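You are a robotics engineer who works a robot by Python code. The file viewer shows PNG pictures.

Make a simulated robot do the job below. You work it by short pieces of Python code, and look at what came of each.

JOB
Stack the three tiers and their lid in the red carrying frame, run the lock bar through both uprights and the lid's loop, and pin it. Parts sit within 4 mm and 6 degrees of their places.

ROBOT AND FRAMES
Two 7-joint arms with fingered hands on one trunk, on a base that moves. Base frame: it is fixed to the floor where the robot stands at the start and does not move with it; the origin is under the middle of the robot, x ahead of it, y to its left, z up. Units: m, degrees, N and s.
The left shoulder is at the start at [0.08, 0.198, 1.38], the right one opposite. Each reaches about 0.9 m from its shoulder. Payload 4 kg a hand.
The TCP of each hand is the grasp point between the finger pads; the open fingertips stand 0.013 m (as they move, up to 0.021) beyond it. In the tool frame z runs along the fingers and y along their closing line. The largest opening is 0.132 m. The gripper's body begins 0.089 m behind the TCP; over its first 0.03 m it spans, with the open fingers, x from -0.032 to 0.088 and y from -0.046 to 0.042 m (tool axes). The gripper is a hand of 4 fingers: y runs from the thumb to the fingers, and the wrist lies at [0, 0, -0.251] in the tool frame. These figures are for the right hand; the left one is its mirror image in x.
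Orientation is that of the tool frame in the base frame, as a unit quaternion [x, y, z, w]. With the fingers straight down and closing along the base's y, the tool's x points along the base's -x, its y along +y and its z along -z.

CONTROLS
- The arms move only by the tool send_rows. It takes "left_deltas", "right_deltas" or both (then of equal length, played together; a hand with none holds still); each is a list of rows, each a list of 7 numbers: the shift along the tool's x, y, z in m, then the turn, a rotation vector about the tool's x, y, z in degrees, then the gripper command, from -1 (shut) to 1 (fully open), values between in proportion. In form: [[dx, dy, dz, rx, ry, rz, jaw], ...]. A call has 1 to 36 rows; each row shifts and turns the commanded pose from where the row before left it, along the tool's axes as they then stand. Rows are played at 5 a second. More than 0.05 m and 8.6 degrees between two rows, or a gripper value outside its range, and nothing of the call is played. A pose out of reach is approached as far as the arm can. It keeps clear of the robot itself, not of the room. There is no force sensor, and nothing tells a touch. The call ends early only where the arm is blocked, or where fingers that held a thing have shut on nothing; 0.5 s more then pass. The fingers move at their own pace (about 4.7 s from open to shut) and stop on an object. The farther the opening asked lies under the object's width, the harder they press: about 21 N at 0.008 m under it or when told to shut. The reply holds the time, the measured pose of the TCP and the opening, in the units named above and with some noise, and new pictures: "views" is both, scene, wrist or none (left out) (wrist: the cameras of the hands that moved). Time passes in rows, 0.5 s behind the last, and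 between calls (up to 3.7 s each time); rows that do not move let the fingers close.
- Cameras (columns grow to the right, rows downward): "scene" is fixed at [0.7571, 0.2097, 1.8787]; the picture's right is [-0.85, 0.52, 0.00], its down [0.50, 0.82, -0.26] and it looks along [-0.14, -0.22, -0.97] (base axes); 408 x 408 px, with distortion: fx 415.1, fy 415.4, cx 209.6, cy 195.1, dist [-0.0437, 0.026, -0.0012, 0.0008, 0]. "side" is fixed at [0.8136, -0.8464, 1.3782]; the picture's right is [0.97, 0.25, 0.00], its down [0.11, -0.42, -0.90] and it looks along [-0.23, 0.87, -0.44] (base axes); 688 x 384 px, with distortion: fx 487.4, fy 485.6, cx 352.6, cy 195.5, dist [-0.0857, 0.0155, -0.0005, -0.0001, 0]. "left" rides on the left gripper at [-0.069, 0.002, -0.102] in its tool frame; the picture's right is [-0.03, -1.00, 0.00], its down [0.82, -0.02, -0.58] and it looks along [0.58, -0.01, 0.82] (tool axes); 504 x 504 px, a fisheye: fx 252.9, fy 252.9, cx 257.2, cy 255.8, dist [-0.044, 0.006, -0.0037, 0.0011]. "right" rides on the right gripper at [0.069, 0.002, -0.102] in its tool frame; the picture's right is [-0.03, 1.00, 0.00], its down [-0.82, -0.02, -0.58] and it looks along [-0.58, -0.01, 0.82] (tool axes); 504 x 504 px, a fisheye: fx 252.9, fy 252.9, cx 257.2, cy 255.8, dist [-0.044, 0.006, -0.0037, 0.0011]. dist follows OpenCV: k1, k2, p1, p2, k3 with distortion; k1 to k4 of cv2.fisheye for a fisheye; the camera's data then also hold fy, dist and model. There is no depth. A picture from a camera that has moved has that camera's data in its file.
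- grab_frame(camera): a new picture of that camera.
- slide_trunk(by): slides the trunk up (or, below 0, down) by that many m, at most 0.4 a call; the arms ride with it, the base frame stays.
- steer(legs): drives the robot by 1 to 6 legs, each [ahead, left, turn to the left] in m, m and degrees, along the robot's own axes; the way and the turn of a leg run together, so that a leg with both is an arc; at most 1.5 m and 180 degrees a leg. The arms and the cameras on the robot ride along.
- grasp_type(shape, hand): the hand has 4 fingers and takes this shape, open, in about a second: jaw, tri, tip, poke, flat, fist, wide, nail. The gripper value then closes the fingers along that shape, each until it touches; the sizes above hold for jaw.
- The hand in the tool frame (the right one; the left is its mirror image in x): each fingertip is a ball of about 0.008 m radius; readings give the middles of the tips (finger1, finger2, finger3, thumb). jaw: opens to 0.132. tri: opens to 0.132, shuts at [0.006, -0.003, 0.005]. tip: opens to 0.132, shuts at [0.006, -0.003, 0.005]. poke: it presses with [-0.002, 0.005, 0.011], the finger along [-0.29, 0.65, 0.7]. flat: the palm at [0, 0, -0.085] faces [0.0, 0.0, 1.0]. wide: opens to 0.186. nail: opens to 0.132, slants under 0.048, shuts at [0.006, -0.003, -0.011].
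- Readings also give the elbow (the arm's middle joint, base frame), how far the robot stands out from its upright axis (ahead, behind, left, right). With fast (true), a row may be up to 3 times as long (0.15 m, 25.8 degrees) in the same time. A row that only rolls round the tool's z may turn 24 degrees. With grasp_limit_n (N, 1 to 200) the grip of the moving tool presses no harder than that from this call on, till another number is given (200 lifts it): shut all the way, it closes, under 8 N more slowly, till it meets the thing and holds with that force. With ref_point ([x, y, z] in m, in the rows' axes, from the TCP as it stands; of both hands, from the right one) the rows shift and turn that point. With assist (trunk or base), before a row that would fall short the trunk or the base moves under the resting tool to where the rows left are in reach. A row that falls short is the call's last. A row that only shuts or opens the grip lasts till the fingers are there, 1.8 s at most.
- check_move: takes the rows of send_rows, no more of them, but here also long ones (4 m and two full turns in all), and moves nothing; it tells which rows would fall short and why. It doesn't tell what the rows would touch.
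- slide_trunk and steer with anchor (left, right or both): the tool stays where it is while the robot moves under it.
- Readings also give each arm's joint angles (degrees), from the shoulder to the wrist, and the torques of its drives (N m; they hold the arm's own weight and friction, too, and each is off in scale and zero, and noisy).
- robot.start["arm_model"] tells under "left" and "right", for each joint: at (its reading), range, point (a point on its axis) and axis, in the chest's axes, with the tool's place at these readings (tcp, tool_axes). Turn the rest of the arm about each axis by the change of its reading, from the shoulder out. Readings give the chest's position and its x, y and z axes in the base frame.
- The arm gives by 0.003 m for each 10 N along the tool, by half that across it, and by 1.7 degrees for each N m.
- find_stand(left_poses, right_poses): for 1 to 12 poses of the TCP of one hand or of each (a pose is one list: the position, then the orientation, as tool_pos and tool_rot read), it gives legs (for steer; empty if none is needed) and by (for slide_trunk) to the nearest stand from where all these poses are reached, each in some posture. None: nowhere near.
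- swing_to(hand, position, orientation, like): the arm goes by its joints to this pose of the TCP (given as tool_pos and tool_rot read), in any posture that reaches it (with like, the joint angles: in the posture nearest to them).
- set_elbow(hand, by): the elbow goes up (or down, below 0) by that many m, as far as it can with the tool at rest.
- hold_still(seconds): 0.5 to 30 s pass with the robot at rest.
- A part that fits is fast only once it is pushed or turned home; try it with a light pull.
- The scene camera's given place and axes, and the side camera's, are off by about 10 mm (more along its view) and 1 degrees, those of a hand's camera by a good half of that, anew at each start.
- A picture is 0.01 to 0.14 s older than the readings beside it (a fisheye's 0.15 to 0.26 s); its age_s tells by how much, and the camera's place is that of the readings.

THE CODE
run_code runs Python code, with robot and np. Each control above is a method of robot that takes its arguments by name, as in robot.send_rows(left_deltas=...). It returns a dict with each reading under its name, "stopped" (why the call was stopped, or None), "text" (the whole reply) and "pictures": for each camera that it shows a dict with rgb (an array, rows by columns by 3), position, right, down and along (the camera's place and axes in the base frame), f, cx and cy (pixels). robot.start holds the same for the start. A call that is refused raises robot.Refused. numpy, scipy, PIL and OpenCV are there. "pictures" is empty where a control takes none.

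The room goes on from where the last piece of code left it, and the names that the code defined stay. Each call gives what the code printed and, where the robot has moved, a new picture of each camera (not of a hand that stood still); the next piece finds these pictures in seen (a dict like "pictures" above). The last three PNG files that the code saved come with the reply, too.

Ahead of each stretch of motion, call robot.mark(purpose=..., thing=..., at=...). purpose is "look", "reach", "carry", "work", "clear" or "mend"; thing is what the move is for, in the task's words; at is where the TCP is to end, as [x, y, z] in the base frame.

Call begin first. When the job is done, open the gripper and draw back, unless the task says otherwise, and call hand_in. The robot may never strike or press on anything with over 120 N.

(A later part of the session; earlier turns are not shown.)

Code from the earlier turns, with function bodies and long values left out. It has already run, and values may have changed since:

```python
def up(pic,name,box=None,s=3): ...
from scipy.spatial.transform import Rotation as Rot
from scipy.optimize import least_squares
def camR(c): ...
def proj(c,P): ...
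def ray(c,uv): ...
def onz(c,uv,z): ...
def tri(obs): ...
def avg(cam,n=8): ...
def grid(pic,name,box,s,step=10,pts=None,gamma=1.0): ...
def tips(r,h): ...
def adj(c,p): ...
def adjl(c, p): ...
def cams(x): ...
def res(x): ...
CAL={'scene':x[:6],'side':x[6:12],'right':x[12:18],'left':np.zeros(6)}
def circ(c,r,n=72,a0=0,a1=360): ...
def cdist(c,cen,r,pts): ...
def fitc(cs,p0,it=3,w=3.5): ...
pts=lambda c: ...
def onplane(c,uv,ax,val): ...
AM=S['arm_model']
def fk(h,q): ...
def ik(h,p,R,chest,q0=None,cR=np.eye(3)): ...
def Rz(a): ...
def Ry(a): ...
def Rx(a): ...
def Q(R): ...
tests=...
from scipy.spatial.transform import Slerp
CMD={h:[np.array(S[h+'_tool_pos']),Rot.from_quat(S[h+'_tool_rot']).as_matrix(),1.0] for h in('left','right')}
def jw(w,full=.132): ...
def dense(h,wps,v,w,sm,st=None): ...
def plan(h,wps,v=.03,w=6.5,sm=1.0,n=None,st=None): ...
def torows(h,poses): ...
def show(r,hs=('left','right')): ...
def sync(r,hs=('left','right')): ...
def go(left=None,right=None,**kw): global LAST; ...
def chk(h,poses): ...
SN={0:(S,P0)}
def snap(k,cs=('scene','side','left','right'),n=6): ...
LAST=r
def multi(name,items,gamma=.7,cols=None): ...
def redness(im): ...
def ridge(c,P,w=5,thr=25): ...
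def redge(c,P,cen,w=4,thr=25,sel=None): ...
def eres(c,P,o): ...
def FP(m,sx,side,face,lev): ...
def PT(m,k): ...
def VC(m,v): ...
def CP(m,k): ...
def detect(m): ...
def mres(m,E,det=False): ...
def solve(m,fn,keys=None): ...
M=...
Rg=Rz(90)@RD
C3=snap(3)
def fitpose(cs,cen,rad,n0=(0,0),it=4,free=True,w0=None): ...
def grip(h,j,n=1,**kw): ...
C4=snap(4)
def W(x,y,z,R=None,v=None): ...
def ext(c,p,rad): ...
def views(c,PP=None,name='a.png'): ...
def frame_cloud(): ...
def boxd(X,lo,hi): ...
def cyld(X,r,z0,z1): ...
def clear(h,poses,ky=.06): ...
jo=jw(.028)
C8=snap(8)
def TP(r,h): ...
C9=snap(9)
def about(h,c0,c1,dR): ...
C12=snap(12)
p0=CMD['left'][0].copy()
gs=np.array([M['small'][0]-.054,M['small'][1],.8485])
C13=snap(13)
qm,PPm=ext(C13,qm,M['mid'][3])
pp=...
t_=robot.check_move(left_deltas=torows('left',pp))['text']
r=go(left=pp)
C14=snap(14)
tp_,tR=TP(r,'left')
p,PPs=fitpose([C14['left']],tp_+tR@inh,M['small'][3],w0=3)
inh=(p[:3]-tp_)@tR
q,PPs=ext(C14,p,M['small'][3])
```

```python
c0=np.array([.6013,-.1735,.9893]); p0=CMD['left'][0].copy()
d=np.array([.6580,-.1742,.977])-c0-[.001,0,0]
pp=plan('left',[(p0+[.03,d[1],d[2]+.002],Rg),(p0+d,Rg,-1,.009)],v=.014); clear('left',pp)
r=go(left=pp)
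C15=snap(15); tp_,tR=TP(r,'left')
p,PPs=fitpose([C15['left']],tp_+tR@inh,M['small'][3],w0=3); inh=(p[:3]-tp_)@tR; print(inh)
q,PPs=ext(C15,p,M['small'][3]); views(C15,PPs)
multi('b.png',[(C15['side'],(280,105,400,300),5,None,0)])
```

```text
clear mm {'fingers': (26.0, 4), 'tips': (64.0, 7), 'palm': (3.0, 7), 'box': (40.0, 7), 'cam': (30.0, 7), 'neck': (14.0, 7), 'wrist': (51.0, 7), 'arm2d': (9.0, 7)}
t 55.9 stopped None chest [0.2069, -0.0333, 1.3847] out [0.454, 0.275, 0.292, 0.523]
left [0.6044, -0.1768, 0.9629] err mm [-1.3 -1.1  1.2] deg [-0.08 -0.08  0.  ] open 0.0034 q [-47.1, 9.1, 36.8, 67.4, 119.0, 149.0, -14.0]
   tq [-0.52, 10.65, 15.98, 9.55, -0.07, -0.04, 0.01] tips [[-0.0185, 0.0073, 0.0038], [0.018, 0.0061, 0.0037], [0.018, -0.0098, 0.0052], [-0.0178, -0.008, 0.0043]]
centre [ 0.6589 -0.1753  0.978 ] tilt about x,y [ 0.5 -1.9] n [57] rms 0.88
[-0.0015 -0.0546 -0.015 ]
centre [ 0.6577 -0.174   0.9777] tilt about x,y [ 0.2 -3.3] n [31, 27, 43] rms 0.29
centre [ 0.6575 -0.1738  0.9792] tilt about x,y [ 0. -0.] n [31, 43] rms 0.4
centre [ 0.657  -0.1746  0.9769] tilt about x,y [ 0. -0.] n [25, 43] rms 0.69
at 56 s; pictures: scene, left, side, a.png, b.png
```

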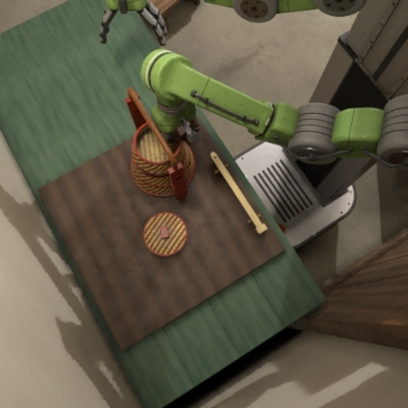

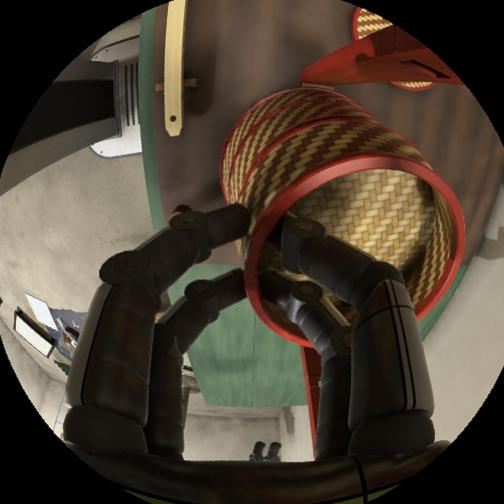

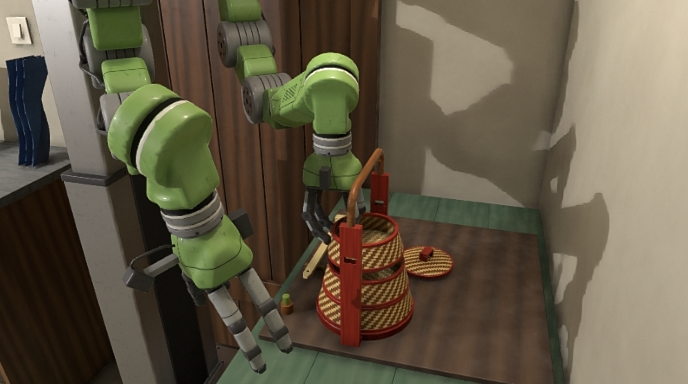

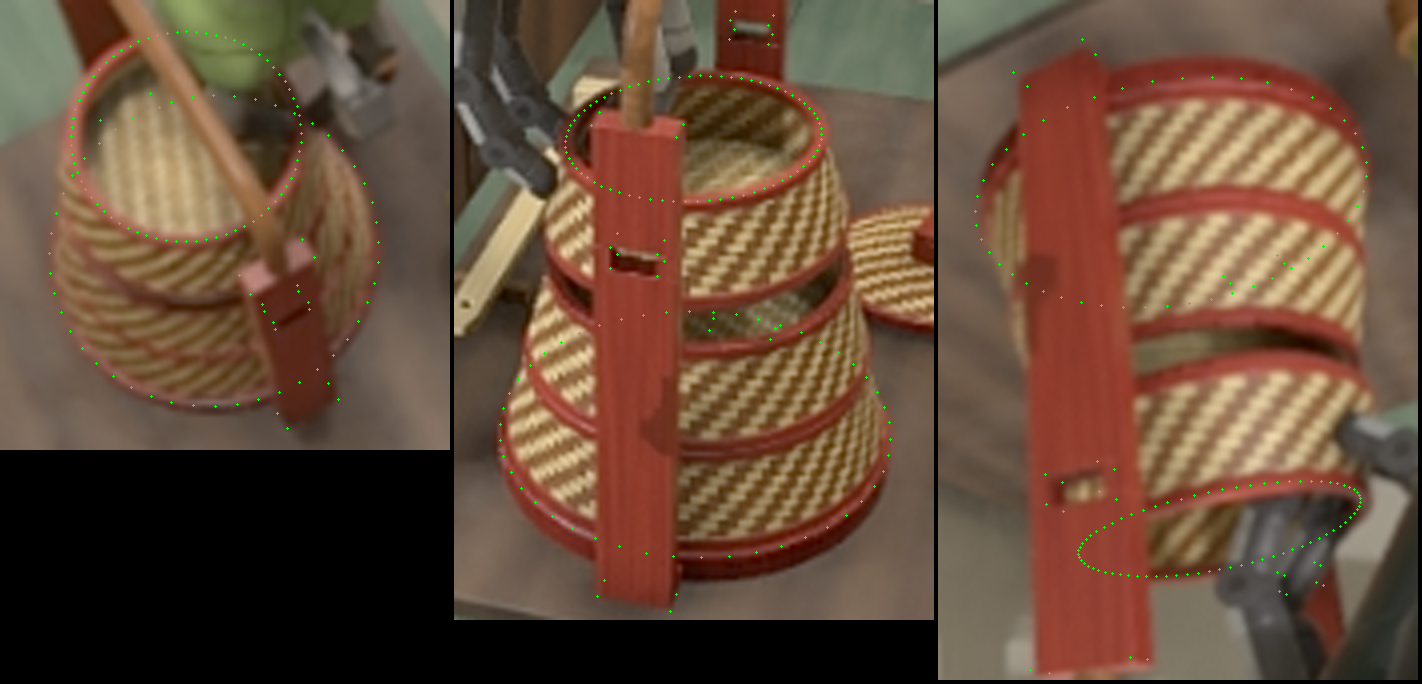

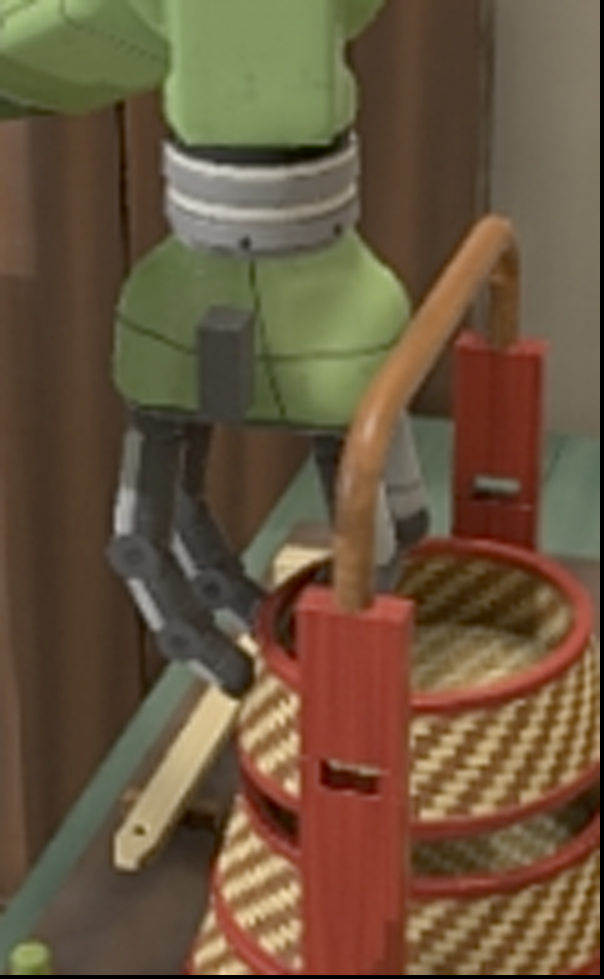

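```python
c0=[.6605,-.174,.929]
A=about('left',c0,[.6605,-.1741,.921],Ry(.8)); B=about('left',c0,[.6605,-.1741,.9143],Ry(1.2))
r=go(left=plan('left',[(*A,-1,.004),(*B,-1,.004)]))
C16=snap(16); tp_,tR=TP(r,'left')
p,PPs=fitpose([C16['left']],tp_+tR@inh,M['small'][3],w0=3)
q,PPs=ext(C16,p,M['small'][3])
multi('a.png',[(C16['side'],(305,205,425,335),6,None,0),(C16['right'],(245,270,365,400),6,None,0)])
```

```text
t 57.4 stopped None chest [0.2067, -0.0332, 1.3847] out [0.456, 0.275, 0.292, 0.523]
left [0.606, -0.1756, 0.9489] err mm [-0.4  0.2  0.8] deg [-0.08 -0.15  0.  ] open 0.0034 q [-46.6, 10.5, 33.5, 67.4, 122.2, 146.1, -12.0]
   tq [0.1, 11.54, 15.25, 8.7, 0.01, 0.09, 0.03] tips [[-0.0185, 0.0073, 0.0038], [0.018, 0.0061, 0.0037], [0.018, -0.0098, 0.0052], [-0.0178, -0.008, 0.0043]]
centre [ 0.6599 -0.1751  0.9634] tilt about x,y [ 0.2 -0.9] n [56] rms 0.83
centre [ 0.6589 -0.1739  0.9651] tilt about x,y [ 0.4 -0.6] n [30, 21, 39] rms 0.36
centre [ 0.6588 -0.1739  0.9648] tilt about x,y [ 0. -0.] n [30, 39] rms 0.3
centre [ 0.6587 -0.1738  0.965 ] tilt about x,y [ 0. -0.] n [22, 39] rms 0.38
at 57 s; pictures: scene, left, side, a.png
```

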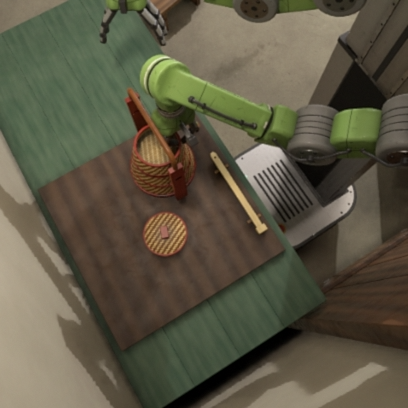

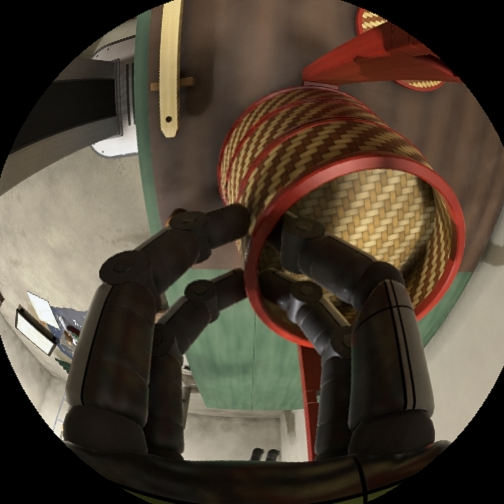

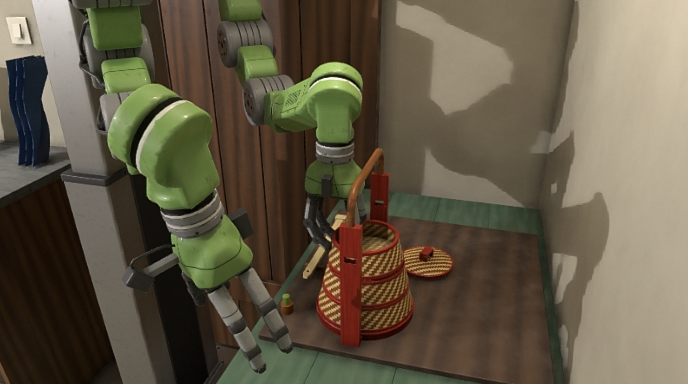

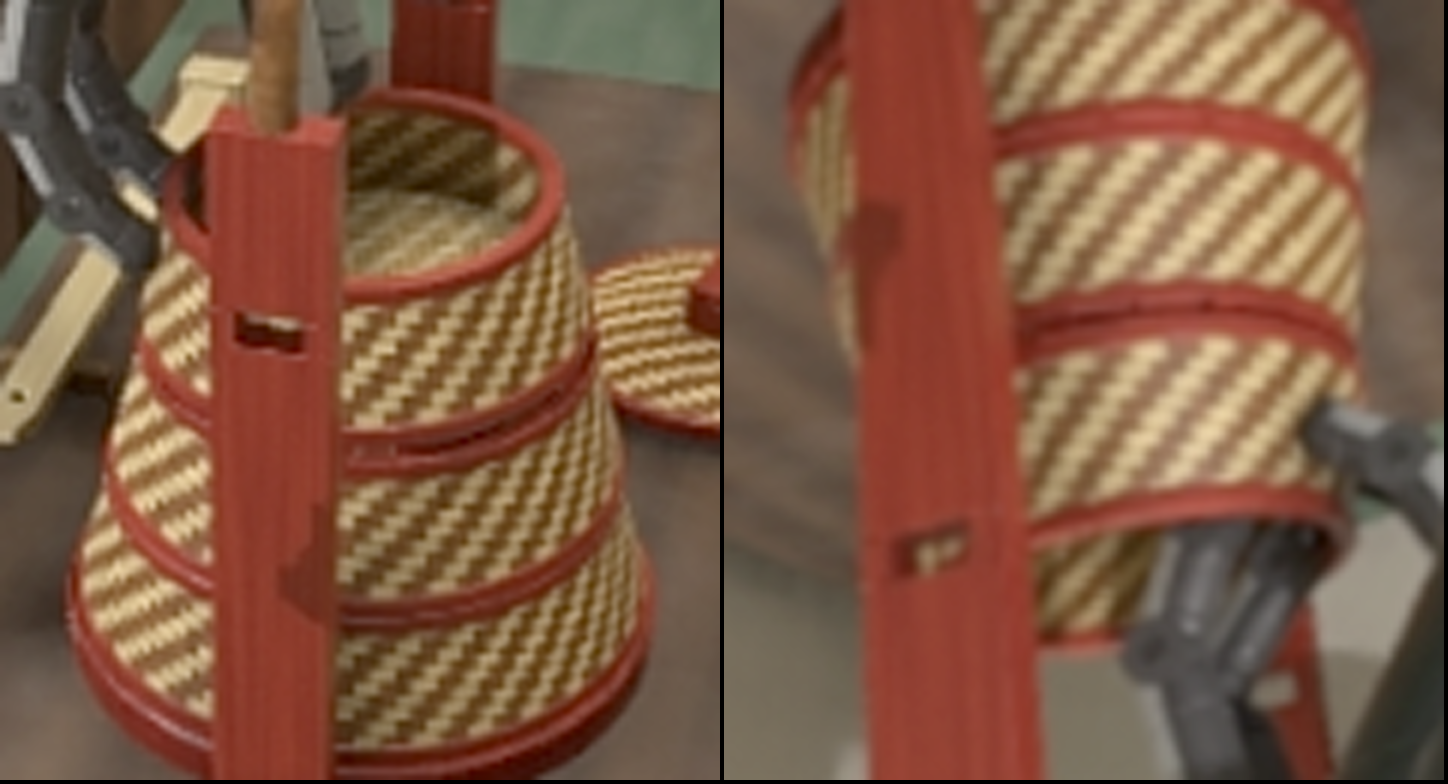

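```python
p0=CMD['left'][0].copy(); R0=CMD['left'][1]
r=go(left=[(p0+[.0003,0,-.0012],R0,-1),(p0+[.0006,0,-.0024],R0,-1)])
robot.mark(purpose='clear',thing='smallest tier',at=[.55,-.16,1.0])
r=grip('left',jo,1)
C17=snap(17)
p,PPs=fitpose([C17['left']],q[:3]-[0,0,.003],M['small'][3],w0=3)
qs,PPs=ext(C17,p,M['small'][3])
multi('a.png',[(C17['side'],(305,205,425,335),6,None,0),(C17['right'],(245,270,365,400),6,None,0)])
multi('b.png',[(C8['left'],(20,165,170,320),5),(C9['left'],(40,150,180,300),5)])
multi('c.png',[(C3['left'],(120,260,255,375),6),(C4['left'],(120,250,255,350),6)])
```

```text
t 58.0 stopped None chest [0.2065, -0.033, 1.3847] out [0.456, 0.275, 0.292, 0.523]
left [0.6051, -0.1766, 0.9482] err mm [-1.9 -0.8  2.5] deg [-0.08 -0.15  0.  ] open 0.0034 q [-46.6, 10.6, 33.3, 67.4, 122.4, 145.9, -11.8]
   tq [-0.95, 9.96, 14.58, 8.47, 0.11, 0.07, 0.13] tips [[-0.0185, 0.0073, 0.0038], [0.018, 0.0061, 0.0037], [0.018, -0.0098, 0.0052], [-0.0178, -0.008, 0.0043]]
t 59.3 stopped None chest [0.2066, -0.0332, 1.3846] out [0.464, 0.275, 0.292, 0.523]
left [0.6053, -0.1765, 0.9462] err mm [-1.7 -0.7  0.5] deg [-0.16 -0.23  0.  ] open 0.0289 q [-46.7, 10.7, 32.9, 67.5, 122.7, 145.4, -11.4]
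   tq [-0.32, 11.34, 14.97, 8.61, 0.03, -0.01, 0.06] tips [[-0.017, 0.0216, 0.0049], [0.0179, 0.0222, 0.0054], [0.0178, -0.0236, 0.0051], [-0.018, -0.0221, 0.005]]
centre [ 0.6605 -0.1756  0.9602] tilt about x,y [-0.4  0.9] n [56] rms 0.67
centre [ 0.6602 -0.1748  0.9608] tilt about x,y [0.  0.4] n [30, 25, 39] rms 0.29
centre [ 0.6603 -0.1748  0.9604] tilt about x,y [0. 0.] n [30, 40] rms 0.22
centre [ 0.6602 -0.1745  0.961 ] tilt about x,y [-0. -0.] n [25, 39] rms 0.31
at 59 s; pictures: scene, left, side, a.png, b.png, c.png
```

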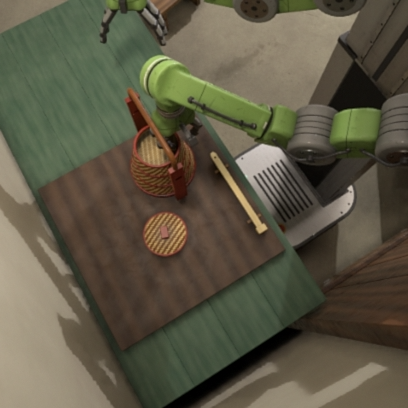

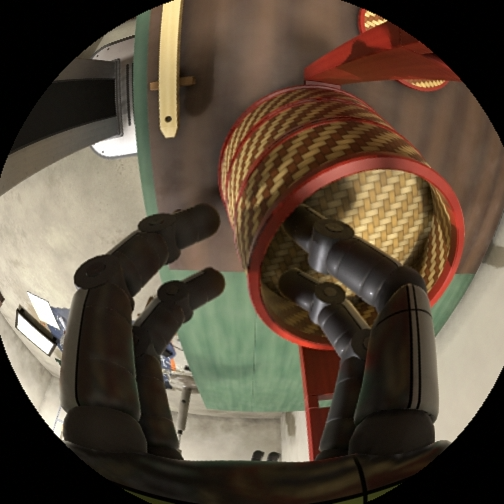

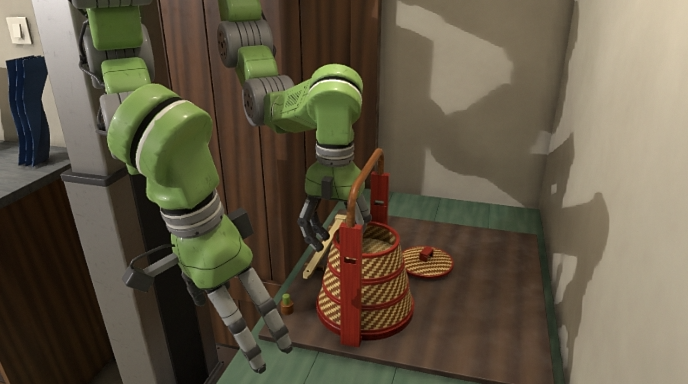

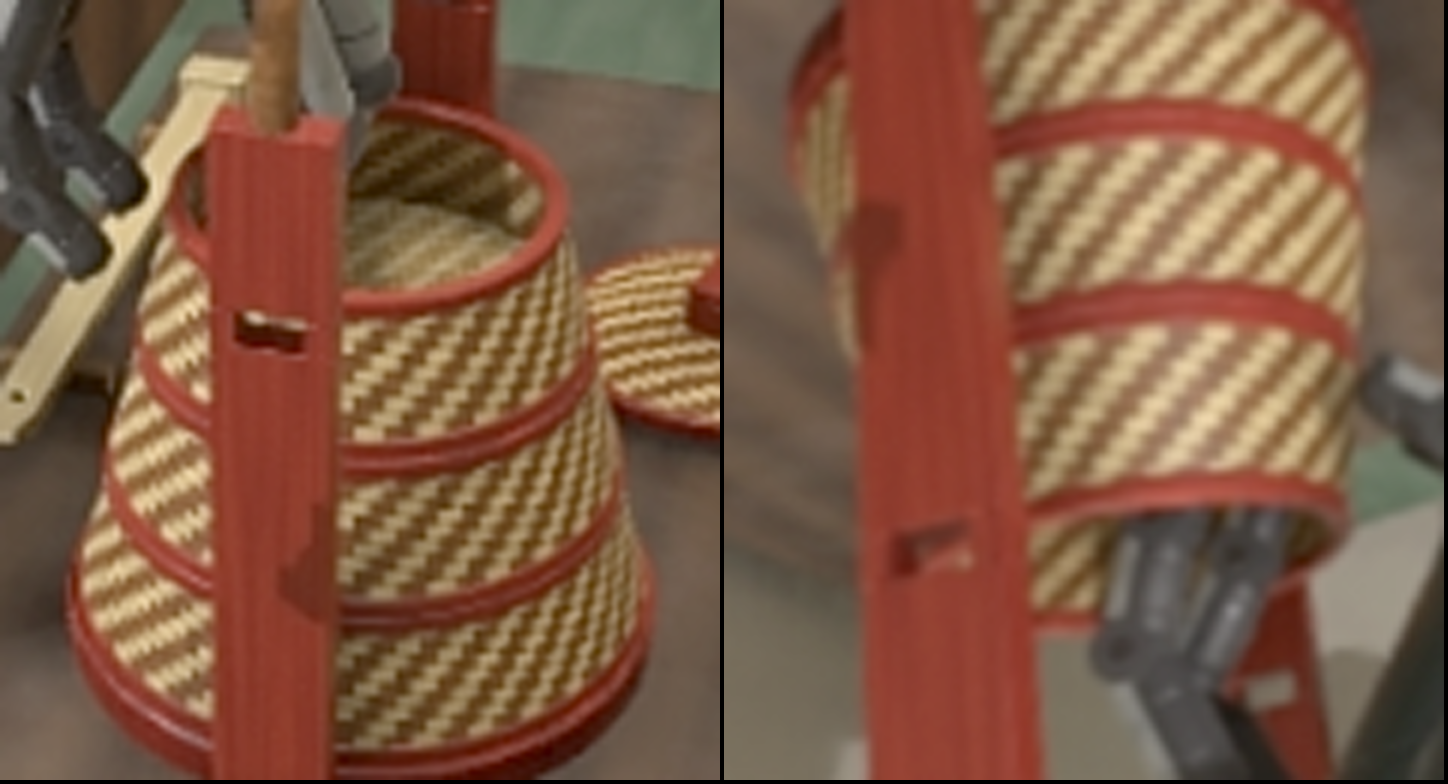

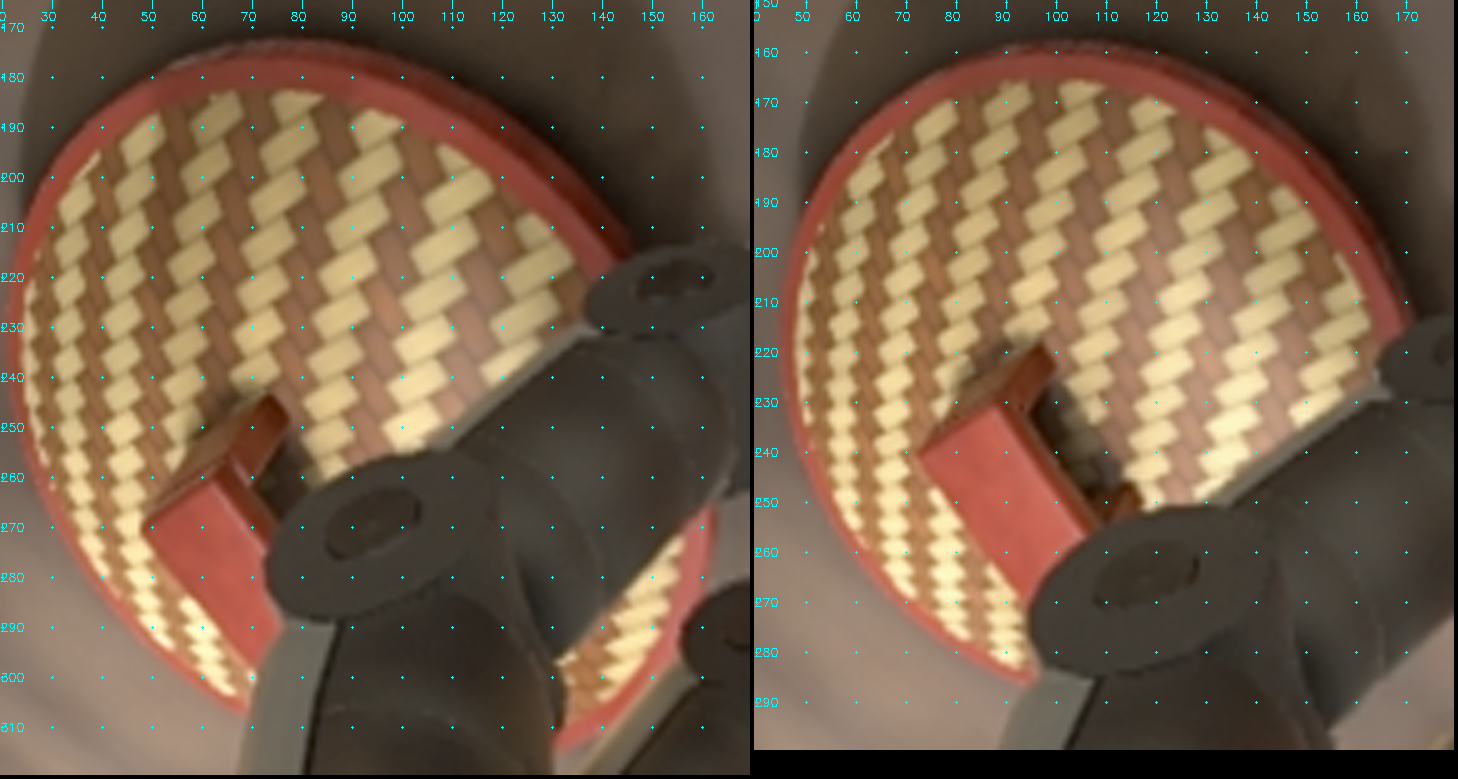

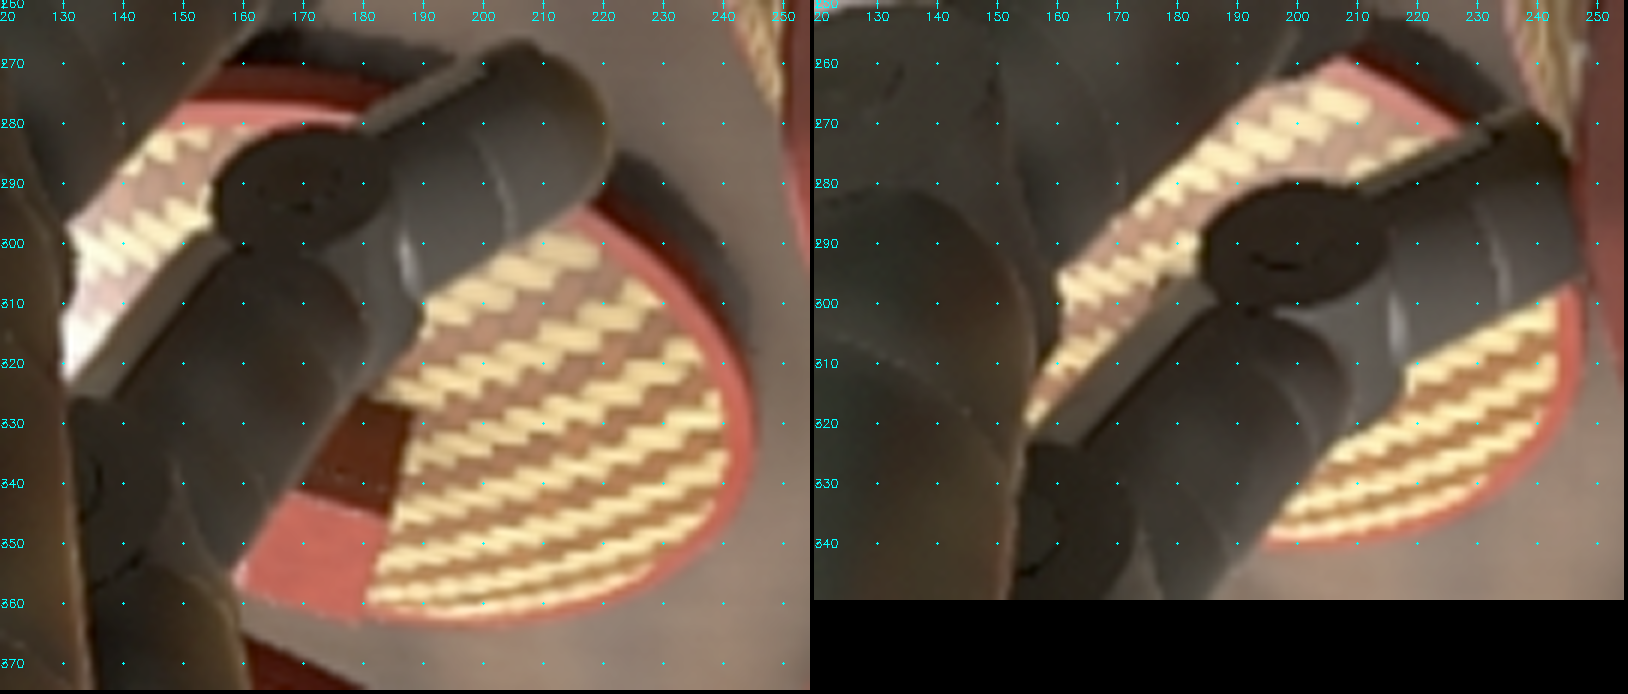

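```python
def cv(k,cam): return adjl(SN[k][1][cam],CAL[cam])
LO=[(cv(3,'left'),[((1,1,'t'),(184.2,346))]),
(cv(8,'left'),[((1,1,'t'),(62.8,259.5)),((1,-1,'t'),(48,270.5)),((1,1,'b'),(73.5,243.5)),((1,1,'ib'),(77.5,248)),((1,1,'it'),(69,261))]),
(cv(9,'left'),[((1,1,'t'),(88,230.3)),((1,-1,'t'),(72,240.5)),((1,1,'b'),(96.3,218)),((1,1,'ib'),(100,222.5)),((1,1,'it'),(93,232.5)),((-1,1,'ib'),(114.3,246))]),
(cv(1,'left'),[((1,-1,'t'),(434,258.5)),((1,1,'t'),(438.7,262)),((-1,-1,'t'),(423.7,273)),((-1,1,'t'),(428.8,275.5))]),
(cv(0,'scene'),[((-1,1,'t'),(159.7,226.3)),((-1,-1,'t'),(166,224.8)),((1,-1,'t'),(168.3,236.8)),((1,1,'t'),(162,238.3))])]
def LP(p,k):
    su,sw,l=k; cx,cy,yaw,L,Wd,zt,zb,t=p
    u,z={'t':(L,zt),'b':(L,zb),'ib':(L-t,zb),'it':(L-t,zt-t)}[l]
    return np.array([cx,cy,0])+Rz(yaw)@np.array([sw*Wd,su*u,z])
s=least_squares(lambda p:np.concatenate([proj(c,LP(p,k))[0]-uv for c,o in LO for k,uv in o]),[.75,-.01,15,.014,.007,.8466,.83,.004],x_scale=[.001,.001,1]+[.001]*5)
print(s.x,s.fun.round(1)); lp=s.x
for k in(3,8,9): fitpose([cv(k,'left')],M['lid'][:3],M['lid'][3],free=False)
print(onz(cv(9,'left'),[(88,230.3),(72,240.5),(106.5,256.5),(94.5,269)],.847))
```

```text
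[  0.7487  -0.0104 -20.5251   0.0141   0.0086   0.8475   0.8313   0.0038] [-2.2  2.1 -0.5 -0.2 -0.7 -1.  -0.3 -0.  -0.9  0.3 -0.3 -0.6  0.6 -0.4  0.7 -0.3  1.   0.4  0.1  0.2  0.7 -0.9  0.7 -0.8 -0.6  0.8  0.1  0.4 -0.7 -0.  -0.2
  0.2  0.2 -0.   0.7  0.2  0.3 -1.  -0.2 -1.2]
centre [ 0.7497 -0.0107  0.822 ] tilt about x,y [-0.  0.] n [34] rms 0.46
centre [ 0.7472 -0.011   0.8227] tilt about x,y [0. 0.] n [50] rms 0.48
centre [ 0.747  -0.0108  0.8231] tilt about x,y [0. 0.] n [47] rms 0.33
[[ 0.7607  0.      0.847 ]
 [ 0.7445  0.0062  0.847 ]
 [ 0.7529 -0.0212  0.847 ]
 [ 0.7362 -0.0195  0.847 ]]
at 59 s; pictures: none, as the robot has not moved
```

```python
PIN_L=np.array([-.018,0,.005])
TH=49
Rlid=Rz(-20.5)@Rx(-TH)@Rg
fyaw=np.degrees(M['fr'][2])
Rlp=Rz(90+fyaw)@Rx(-TH)@Rg
gl=np.array([.749,-.0105,.8405])-Rlid@PIN_L
p0=CMD['left'][0].copy()
def mix(A,B,t): return Slerp([0,1],Rot.from_matrix([A,B]))(t).as_matrix()
Rb=Ry(-15)@Rg
pre=gl+[.004,.011,.03]
pp=plan('left',[(p0+[0,0,.008],Ry(-7)@Rg,jo,.01),(p0+[0,0,.024],Ry(-13)@Rg,jo,.014),(p0+[-.003,0,.046],Rb,jo,.014),([.555,-.15,1.0],Rb),([.555,-.03,.99],mix(Rb,Rlid,.2),jw(.04)),([.62,.05,.95],mix(Rb,Rlid,.55)),([.72,.04,.905],mix(Rb,Rlid,.9)),(pre,Rlid,None,.02)])
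clear('left',pp); chk('left',pp)
chk('left',pp+[(gl,Rlid,0)])
lidT=np.array([.6603,-.1745,.984])
def lidpose(c,yaw): R=Rz(yaw)@Rx(-TH)@Rg; return (np.array(c)-R@PIN_L,R)
carry=[(*lidpose([.749,-.0105,.87],-20.5),-1,.01),lidpose([.72,.03,.92],0),lidpose([.62,.03,.975],35),lidpose([.555,-.04,1.005],65),lidpose([.555,-.13,1.005],90+fyaw),lidpose([.59,-.175,1.005],90+fyaw),lidpose(lidT+[0,0,.012],90+fyaw)]
pc=plan('left',carry,st=[gl,Rlid,-1],v=.025); clear('left',pc); print(len(pc))
chk('left',pp[::3]+[(gl,Rlid,0)]+pc[::2])
```

```text
clear mm {'fingers': (11.0, 3), 'tips': (51.0, 11), 'palm': (12.0, 0), 'box': (40.0, 0), 'cam': (25.0, 0), 'neck': (14.0, 0), 'wrist': (37.0, 0), 'arm2d': (9.0, 0)}
23 rows: left hand would fall short: row 19, 20, 21, 22, 23 (row 19: joint 5 at its end (1 is at the shoulder); short by 0.02 m and 3.0 degrees; another posture of the arm reaches the last pose; with assist the robot looks for a place from which the rows are in reach)
left fingertips at the last pose, as now bent (base frame): [[0.732, 0.008, 0.872], [0.724, -0.014, 0.899], [0.766, -0.03, 0.899], [0.773, -0.008, 0.872]]
24 rows: left hand would fall short: row 19, 20, 21, 22, 23, 24 (row 19: joint 5 at its end (1 is at the shoulder); short by 0.02 m and 3.0 degrees; another posture of the arm reaches the last pose; with assist the robot looks for a place from which the rows are in reach)
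left fingertips at the last pose, as now bent (base frame): [[0.728, -0.003, 0.841], [0.72, -0.025, 0.869], [0.762, -0.041, 0.869], [0.769, -0.019, 0.842]]
clear mm {'fingers': (13.0, 26), 'tips': (31.0, 24), 'palm': (28.0, 26), 'box': (28.0, 26), 'cam': (55.0, 26), 'neck': (60.0, 26), 'wrist': (118.0, 26), 'arm2d': (136.0, 26)}
27
23 rows: left hand would fall short: row 7, 8, 9, 10, 11, 12, 13, 14, 15, 16, 17, 18, 19, 20, 21, 22, 23 (row 7: joint 5 at its end (1 is at the shoulder); short by 0.02 m and 4.0 degrees; another posture of the arm reaches the last pose; with assist the robot looks for a place from which the rows are in reach)
left fingertips at the last pose, as now bent (base frame): [[0.659, -0.197, 0.997], [0.682, -0.197, 1.024], [0.683, -0.152, 1.024], [0.66, -0.153, 0.997]]
at 59 s; pictures: scene, side
```

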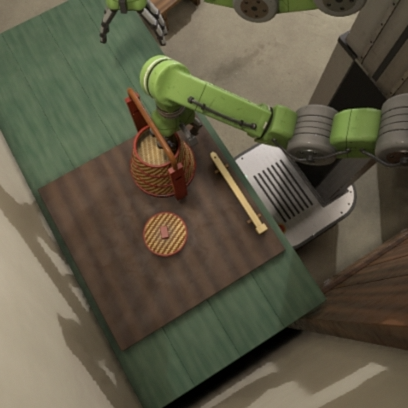

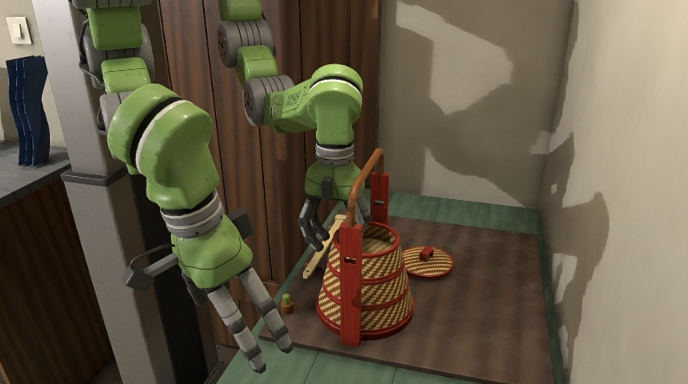

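```python
ch=np.array(LAST['chest position'])
AM['left']['range_']=[list(a) for a in AM['left']['range']]
AM['left']['range'][4]=[-260,260]; AM['left']['range'][6]=[-300,300]
def both(name,p,R,ch):
    a,e=ik('left',p,R,ch,[-25,0,30,70,130,120,-20]); b,f=ik('left',p,R,ch,[-25,0,30,70,-130,-120,150])
    print(name,a.round(0),round(e,1),'|',b.round(0),round(f,1))
for dz in(0,-.08,-.16):
  for th in(42,49):
    for yaw in(-20.5,0,10,20):
        R=Rz(yaw)@Rx(-th)@Rg; both(f'pick dz{dz} th{th} yaw{yaw}',np.array([.749,-.0105,.8405])-R@PIN_L,R,ch+[0,0,dz])
for dy in(0,-.22):
    for i,w in enumerate(carry): both(f'carry{i} dy{dy}',w[0],w[1],ch+[0,dy,0])
    for k in('bar','bar1','bar2'): both(k,*tests[k],ch+[0,dy,0])
AM['left']['range']=[list(a) for a in AM['left']['range_']]
```

```text
pick dz0 th42 yaw-20.5 [ -3.  33.   7.  38. 182. 113. -58.] 0.0 | [   2.   36.  -12.   61. -258. -136.  213.] 72.9
pick dz0 th42 yaw0 [ -2.  15.  16.  55. 189. 104. -33.] 0.0 | [   6.   27.   22.    4. -258.  -95.  170.] 86.1
pick dz0 th42 yaw10 [ -3.   8.  18.  62. 192.  97. -21.] 0.0 | [   6.   11.   40.    4. -258.  -86.  171.] 83.4
pick dz0 th42 yaw20 [ -4.   3.  20.  68. 193.  89.  -8.] 0.0 | [   3.   -9.   60.    4. -258.  -68.  167.] 79.8
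pick dz0 th49 yaw-20.5 [ -1.  43.  -1.  29. 189. 111. -64.] 0.0 | [   4.   37.  -12.   53. -258. -128.  203.] 60.4
pick dz0 th49 yaw0 [  1.  17.  14.  52. 197. 103. -39.] 0.0 | [   7.   33.  -12.   51. -258. -111.  197.] 60.2
pick dz0 th49 yaw10 [  1.   9.  16.  60. 200.  96. -26.] 0.0 | [   6.   12.   39.    4. -258.  -88.  173.] 62.8
pick dz0 th49 yaw20 [ -1.   2.  18.  67. 202.  87. -13.] 0.0 | [   4.   -5.   57.    4. -258.  -73.  170.] 59.8
pick dz-0.08 th42 yaw-20.5 [ -3.  24.  20.  49. 173. 132. -59.] 0.0 | [  -2.   39.  -12.   71. -258. -144.  229.] 21.4
pick dz-0.08 th42 yaw0 [ -2.  11.  25.  65. 182. 119. -32.] 0.0 | [   2.   33.  -12.   80. -258. -137.  240.] 43.0
pick dz-0.08 th42 yaw10 [ -3.   5.  26.  72. 185. 111. -18.] 0.0 | [   3.   30.  -12.   84. -258. -133.  244.] 56.9
pick dz-0.08 th42 yaw20 [ -4.  -0.  27.  78. 186. 103.  -5.] 0.0 | [   7.  -10.   72.    4. -258.  -87.  186.] 88.3
pick dz-0.08 th49 yaw-20.5 [ -1.  28.  16.  45. 179. 132. -62.] 0.0 | [   0.   40.  -12.   64. -258. -138.  221.] 10.3
pick dz-0.08 th49 yaw0 [  1.  11.  23.  63. 190. 117. -34.] 0.0 | [   4.   31.  -12.   77. -258. -128.  230.] 30.7
pick dz-0.08 th49 yaw10 [  1.   4.  25.  71. 193. 108. -21.] 0.0 | [   5.   27.  -12.   81. -258. -123.  232.] 45.1
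pick dz-0.08 th49 yaw20 [ -1.  -2.  26.  78. 195.  99.  -8.] 0.0 | [   7.  -12.   74.    4. -258.  -86.  185.] 67.4
pick dz-0.16 th42 yaw-20.5 [ -3.  21.  32.  52. 163. 149. -63.] 0.0 | [  -3.   21.   31.   53. -255. -150.  239.] 0.0
pick dz-0.16 th42 yaw0 [ -2.  10.  32.  70. 175. 133. -32.] 0.0 | [  -2.   32.  -12.   97. -258. -143.  256.] 6.9
pick dz-0.16 th42 yaw10 [ -3.   5.  33.  77. 178. 125. -18.] 0.0 | [  -1.   31.  -12.  100. -258. -142.  264.] 23.5
pick dz-0.16 th42 yaw20 [ -4.   0.  33.  84. 178. 118.  -5.] 0.0 | [  -0.   30.  -12.  104. -258. -143.  273.] 40.5
pick dz-0.16 th49 yaw-20.5 [ -1.  24.  27.  51. 170. 148. -64.] 0.0 | [  -1.   23.   29.   50. -250. -148.  236.] 0.0
pick dz-0.16 th49 yaw0 [  1.  10.  30.  70. 184. 130. -32.] 0.0 | [   1.   30.  -12.   96. -258. -135.  248.] 0.3
pick dz-0.16 th49 yaw10 [  0.   3.  31.  77. 187. 121. -18.] 0.0 | [   2.   28.  -12.   99. -258. -133.  254.] 18.9
pick dz-0.16 th49 yaw20 [ -1.  -2.  32.  85. 188. 112.  -5.] 0.0 | [   3.   26.  -12.  102. -258. -131.  260.] 38.3
carry0 dy0 [ -1.  35.   7.  37. 185. 120. -63.] 0.0 | [   3.   39.  -12.   57. -258. -133.  211.] 41.8
carry1 dy0 [  6.   5.  26.  68. 186. 125. -41.] 0.0 | [   7.   25.  -12.   89. -258. -133.  234.] 13.1
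carry2 dy0 [  4. -32.  29. 116. 189. 101.   6.] 0.0 | [  13.   -0.  -12.  131. -258. -132.  266.] 47.0
carry3 dy0 [-51. -37.  18. 136. 135.  85.  89.] 0.0 | [ -51.  -64.   56.  113. -222.   72.   98.] 0.0
carry4 dy0 [-73. -14.  23. 111.  92. 121. 104.] 0.0 | [ -73.  -30.   52.   92.   -8. -114.    9.] 0.0
carry5 dy0 [-70.  -4.  23. 101.  96. 117. 106.] 0.0 | [ -70.  -19.   51.   81.   -9. -110.    5.] 0.0
carry6 dy0 [-60.   1.  22.  94. 106. 105. 107.] 0.0 | [-60. -13.  49.  75. -11. -99.  -5.] 0.0
bar [-21. -30.  31.  97. 138. 122. -21.] 0.0 | [ -21.  -47.   63.   73.   35. -109.  236.] 0.0
bar1 [ -2. -25.  74.  64. 119. 149. -59.] 0.0 | [  -2.  -34.   93.   46.   49. -133.  231.] 0.0
bar2 [-28. -10.  62.  61. 118. 151. -35.] 0.0 | [ -28.  -20.   93.   28.   45. -126.  252.] 0.0
carry0 dy-0.22 [ 22.  60. -12.  19. 171. 124. -90.] 7.2 | [  23.   44.  -12.   52. -258. -151.  207.] 31.3
carry1 dy-0.22 [ 32.  20.  26.  43. 163. 149. -83.] 0.0 | [  32.   22.   20.   49. -252. -152.  223.] 0.0
carry2 dy-0.22 [ 45. -19.  37.  93. 175. 146. -48.] 0.0 | [  45.  -23.   44.   89. -251. -144.  246.] 0.0
carry3 dy-0.22 [ 41. -48.  25. 135. 190. 107.  -2.] 0.0 | [  51.  -26.    0.  145. -258. -132.  260.] 26.6
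carry4 dy-0.22 [-39. -47.  13. 145. 125.  85. 103.] 0.0 | [-39. -64.  38. 130.  -9. -78. -27.] 0.0
carry5 dy-0.22 [-44. -36.  18. 136. 120.  95.  99.] 0.0 | [-44. -53.  43. 121.  -7. -87. -23.] 0.0
carry6 dy-0.22 [-31. -27.  21. 125. 130.  89.  91.] 0.0 | [-31. -40.  40. 113.   0. -84. -36.] 0.0
bar [ 27. -30.  37.  91. 139. 121. -68.] 0.0 | [  27.  -41.   58.   75.   37. -112.  190.] 0.0
bar1 [ 29. -12.  70.  52. 123. 143. -85.] 0.0 | [  29.  -18.   91.   29.   45. -127.  196.] 0.0
bar2 [  4. -26.  75.  63. 120. 148. -64.] 0.0 | [   4.  -33.   93.   46.   49. -133.  225.] 0.0
at 59 s; pictures: none, as the robot has not moved
```

```python
AM['left']['range'][6]=[-300,300]
for dz in(0,-.04,-.08):
  for th in(45,49):
    for yaw in(-20.5,-10):
        R=Rz(yaw)@Rx(-th)@Rg; a,e=ik('left',np.array([.749,-.0105,.8405])-R@PIN_L,R,ch+[0,0,dz],[0,20,35,25,85,-110,-160]); print(dz,th,yaw,a.round(0),round(e,1))
for i,w in enumerate(carry):
    a,e=ik('left',w[0],w[1],ch,a); print(i,a.round(0),round(e,1))
AM['left']['range']=[list(a) for a in AM['left']['range_']]
```

```text
0 45 -20.5 [  -2.   33.   18.   20.   77. -108. -172.] 0.0
0 45 -10 [  -1.   19.   31.   26.   77. -104. -164.] 0.0
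0 49 -20.5 [  -1.   41.    8.   18.   80. -108. -176.] 0.0
0 49 -10 [   0.   22.   27.   24.   81. -104. -167.] 0.0
-0.04 45 -20.5 [  -2.   25.   32.   22.   81. -116. -162.] 0.0
-0.04 45 -10 [  -1.   13.   40.   29.   80. -111. -156.] 0.0
-0.04 49 -20.5 [  -1.   29.   27.   20.   84. -117. -165.] 0.0
-0.04 49 -10 [   0.   15.   38.   27.   84. -111. -158.] 0.0
-0.08 45 -20.5 [  -2.   20.   42.   22.   85. -123. -155.] 0.0
-0.08 45 -10 [  -1.    9.   48.   30.   84. -117. -149.] 0.0
-0.08 49 -20.5 [  -1.   23.   39.   20.   89. -123. -157.] 0.0
-0.08 49 -10 [   0.   11.   47.   28.   87. -117. -151.] 0.0
0 [  -1.   31.   22.   20.   83. -115. -167.] 0.0
1 [   6.   -5.   51.   46.   89. -118. -142.] 0.0
2 [   4.  -49.   56.   99.   69.  -93. -120.] 0.0
3 [-51. -56.  45. 120.   1. -77. -42.] 0.0
4 [ -73.  -29.   49.   94.   -8. -115.    9.] 0.0
5 [ -70.  -17.   47.   84.   -9. -111.    5.] 0.0
6 [ -60.  -11.   44.   78.  -10. -100.   -5.] 0.0
at 59 s; pictures: none, as the robot has not moved
```

```python
ch2=ch+[0,0,-.05]
def swingsim(qa,qb,chest):
    L=[]
    for t in np.linspace(0,1,25):
        p,R,_,_=fk('left',qa+(qb-qa)*t); L.append((p+chest,R,0))
    P=np.array([l[0] for l in L]); d=P[-1]-P[0]; t=np.clip((P-P[0])@d/(d@d),0,1)
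    print('  dev',np.linalg.norm(P-P[0]-t[:,None]*d,axis=1).max().round(3),'min',P.min(0),'max',P.max(0),'len',np.linalg.norm(np.diff(P,axis=0),axis=1).sum().round(2)); clear('left',L,.07)
for Sp,SR in [([.56,.02,.98],Ry(-20)@Rg),([.62,.08,.98],Rz(-20)@Ry(-40)@Rg),([.68,.08,.98],Rz(-15)@Ry(-55)@Rg)]:
    qa,e=ik('left',Sp,SR,ch2,[-25,-30,40,95,120,130,-30])
    for Ep,ER in [([.75,.03,.92],Rlid),([.76,.06,.95],Rz(5)@Rx(-50)@Rz(-25)@Rg),([.76,.07,.95],Rz(20)@Rx(-55)@Rz(-40)@Rg)]:
        qb_,f=ik('left',Ep,ER,ch2,[0,10,40,35,85,-110,-150]); print(Sp,Ep,qa.round(0),qb_.round(0),round(e,1),round(f,1)); swingsim(qa,qb_,ch2)
```

```text
[0.56, 0.02, 0.98] [0.75, 0.03, 0.92] [-38. -41.  58. 111. 110. 145. -26.] [   5.   22.   43.   21.   95. -135. -150.] 0.0 0.0
  dev 0.322 min [ 0.56   -0.1032  0.92  ] max [0.9238 0.1017 1.1902] len 0.92
clear mm {'fingers': (63.0, 22), 'tips': (72.0, 23), 'palm': (72.0, 3), 'box': (82.0, 2), 'cam': (97.0, 17), 'neck': (93.0, 3), 'wrist': (67.0, 10), 'arm2d': (58.0, 8)}
[0.56, 0.02, 0.98] [0.76, 0.06, 0.95] [-38. -41.  58. 111. 110. 145. -26.] [  11.    1.   53.   46.   95. -125. -157.] 0.0 0.0
  dev 0.317 min [ 0.56   -0.0392  0.95  ] max [0.8793 0.1296 1.2435] len 0.88
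clear mm {'fingers': (69.0, 0), 'tips': (81.0, 0), 'palm': (81.0, 2), 'box': (91.0, 2), 'cam': (103.0, 16), 'neck': (108.0, 3), 'wrist': (109.0, 5), 'arm2d': (92.0, 8)}
[0.56, 0.02, 0.98] [0.76, 0.07, 0.95] [-38. -41.  58. 111. 110. 145. -26.] [  14.   -9.   50.   62.   91. -112. -170.] 0.0 0.0
  dev 0.307 min [0.56   0.0042 0.95  ] max [0.8579 0.1525 1.242 ] len 0.84
clear mm {'fingers': (69.0, 0), 'tips': (81.0, 0), 'palm': (86.0, 2), 'box': (98.0, 2), 'cam': (115.0, 16), 'neck': (115.0, 2), 'wrist': (121.0, 5), 'arm2d': (111.0, 8)}
[0.62, 0.08, 0.98] [0.75, 0.03, 0.92] [ -9. -41.  35. 129. 156. 100. -40.] [   5.   22.   43.   21.   95. -135. -150.] 0.0 0.0
  dev 0.303 min [ 0.62   -0.0555  0.92  ] max [0.904  0.1816 1.1766] len 0.84
clear mm {'fingers': (70.0, 22), 'tips': (75.0, 23), 'palm': (124.0, 19), 'box': (147.0, 1), 'cam': (120.0, 16), 'neck': (158.0, 19), 'wrist': (163.0, 9), 'arm2d': (172.0, 9)}
[0.62, 0.08, 0.98] [0.76, 0.06, 0.95] [ -9. -41.  35. 129. 156. 100. -40.] [  11.    1.   53.   46.   95. -125. -157.] 0.0 0.0
  dev 0.301 min [ 0.62   -0.0045  0.95  ] max [0.8515 0.2025 1.2304] len 0.82
clear mm {'fingers': (88.0, 21), 'tips': (99.0, 22), 'palm': (136.0, 19), 'box': (150.0, 1), 'cam': (131.0, 16), 'neck': (171.0, 19), 'wrist': (185.0, 15), 'arm2d': (194.0, 8)}
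[0.62, 0.08, 0.98] [0.76, 0.07, 0.95] [ -9. -41.  35. 129. 156. 100. -40.] [  14.   -9.   50.   62.   91. -112. -170.] 0.0 0.0
  dev 0.297 min [0.62   0.0286 0.95  ] max [0.8283 0.2179 1.2281] len 0.78
clear mm {'fingers': (96.0, 21), 'tips': (111.0, 22), 'palm': (140.0, 0), 'box': (150.0, 0), 'cam': (145.0, 16), 'neck': (177.0, 0), 'wrist': (194.0, 3), 'arm2d': (206.0, 8)}
[0.68, 0.08, 0.98] [0.75, 0.03, 0.92] [-10. -16. -10. 145. 162.  77. -26.] [   5.   22.   43.   21.   95. -135. -150.] 2.3 0.0
  dev 0.277 min [ 0.68  -0.062  0.92 ] max [0.8965 0.1457 1.1599] len 0.73
clear mm {'fingers': (70.0, 22), 'tips': (75.0, 23), 'palm': (120.0, 19), 'box': (122.0, 0), 'cam': (107.0, 16), 'neck': (155.0, 18), 'wrist': (152.0, 9), 'arm2d': (165.0, 8)}
[0.68, 0.08, 0.98] [0.76, 0.06, 0.95] [-10. -16. -10. 145. 162.  77. -26.] [  11.    1.   53.   46.   95. -125. -157.] 2.3 0.0
  dev 0.272 min [ 0.68   -0.0118  0.95  ] max [0.8454 0.1652 1.2069] len 0.7
clear mm {'fingers': (82.0, 21), 'tips': (97.0, 22), 'palm': (128.0, 18), 'box': (122.0, 0), 'cam': (112.0, 16), 'neck': (156.0, 0), 'wrist': (168.0, 4), 'arm2d': (186.0, 8)}
[0.68, 0.08, 0.98] [0.76, 0.07, 0.95] [-10. -16. -10. 145. 162.  77. -26.] [  14.   -9.   50.   62.   91. -112. -170.] 2.3 0.0
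  dev 0.264 min [0.68  0.021 0.95 ] max [0.8225 0.1801 1.2046] len 0.66
clear mm {'fingers': (89.0, 21), 'tips': (107.0, 22), 'palm': (128.0, 0), 'box': (122.0, 0), 'cam': (123.0, 16), 'neck': (156.0, 0), 'wrist': (175.0, 3), 'arm2d': (198.0, 7)}
at 59 s; pictures: none, as the robot has not moved
```

```python
def via(pitch,az,roll): return Rz(az)@Ry(-pitch)@Rz(roll)@Rg
# Rlid = via(49,-110.5,90)
print(np.degrees(Rot.from_matrix(via(49,-110.5,90)@Rlid.T).magnitude()))
ex=[(p0+[0,0,.008],Ry(-7)@Rg,jo,.01),(p0+[0,0,.024],Ry(-14)@Rg,jo,.014),(p0+[-.003,0,.046],Ry(-19)@Rg,jo,.014),([.56,-.15,1.0],Ry(-26)@Rg)]
cands={}
for pit in(70,78,86):
    w=ex+[([.565,-.03,.99],via(42,-12,5),jw(.04)),([.66,.055,.965],via(pit-14,-8,15)),([.765,.07,.95],via(pit,-10,30)),([.775,.045,.935],via(pit-6,-55,55)),(pre+[0,0,.05],Rlid)]
    cands[pit]=plan('left',w,w=7.8); print(pit); clear('left',cands[pit]); chk('left',cands[pit])
```

```text
8.413689451939442e-15
70
clear mm {'fingers': (14.0, 2), 'tips': (43.0, 10), 'palm': (11.0, 0), 'box': (41.0, 0), 'cam': (26.0, 0), 'neck': (15.0, 0), 'wrist': (37.0, 0), 'arm2d': (11.0, 0)}
31 rows: left hand would fall short: row 19, 20, 21, 22, 23, 24, 25, 26, 27, 28, 29, 30 (row 19: joint 5 at its end (1 is at the shoulder); short by 0.016 m and 5.0 degrees; another posture of the arm reaches the last pose; with assist the robot looks for a place from which the rows are in reach)
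left fingertips at the last pose, as now bent (base frame): [[0.732, 0.008, 0.922], [0.723, -0.015, 0.949], [0.766, -0.03, 0.949], [0.773, -0.008, 0.922]]
78
clear mm {'fingers': (15.0, 3), 'tips': (44.0, 11), 'palm': (11.0, 0), 'box': (41.0, 0), 'cam': (26.0, 0), 'neck': (14.0, 0), 'wrist': (37.0, 0), 'arm2d': (11.0, 0)}
33 rows: left hand would fall short: row 29, 30, 31, 32 (row 29: joint 4, 7 at its end (1 is at the shoulder); short by 0.005 m and 4.0 degrees; another posture of the arm reaches the last pose; with assist the robot looks for a place from which the rows are in reach)
left fingertips at the last pose, as now bent (base frame): [[0.732, 0.008, 0.921], [0.724, -0.014, 0.949], [0.766, -0.03, 0.949], [0.773, -0.008, 0.922]]
86
clear mm {'fingers': (15.0, 3), 'tips': (44.0, 11), 'palm': (11.0, 0), 'box': (41.0, 0), 'cam': (26.0, 0), 'neck': (14.0, 0), 'wrist': (37.0, 0), 'arm2d': (11.0, 0)}
34 rows: left hand would fall short: row 19, 30, 31, 32, 33 (row 19: the arm can't take that pose from this posture; short by 0.008 m and 2.0 degrees; another posture of the arm reaches the last pose; with assist the robot looks for a place from which the rows are in reach)
left fingertips at the last pose, as now bent (base frame): [[0.732, 0.008, 0.921], [0.723, -0.014, 0.948], [0.766, -0.03, 0.949], [0.773, -0.008, 0.921]]
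at 59 s; pictures: scene, side
```

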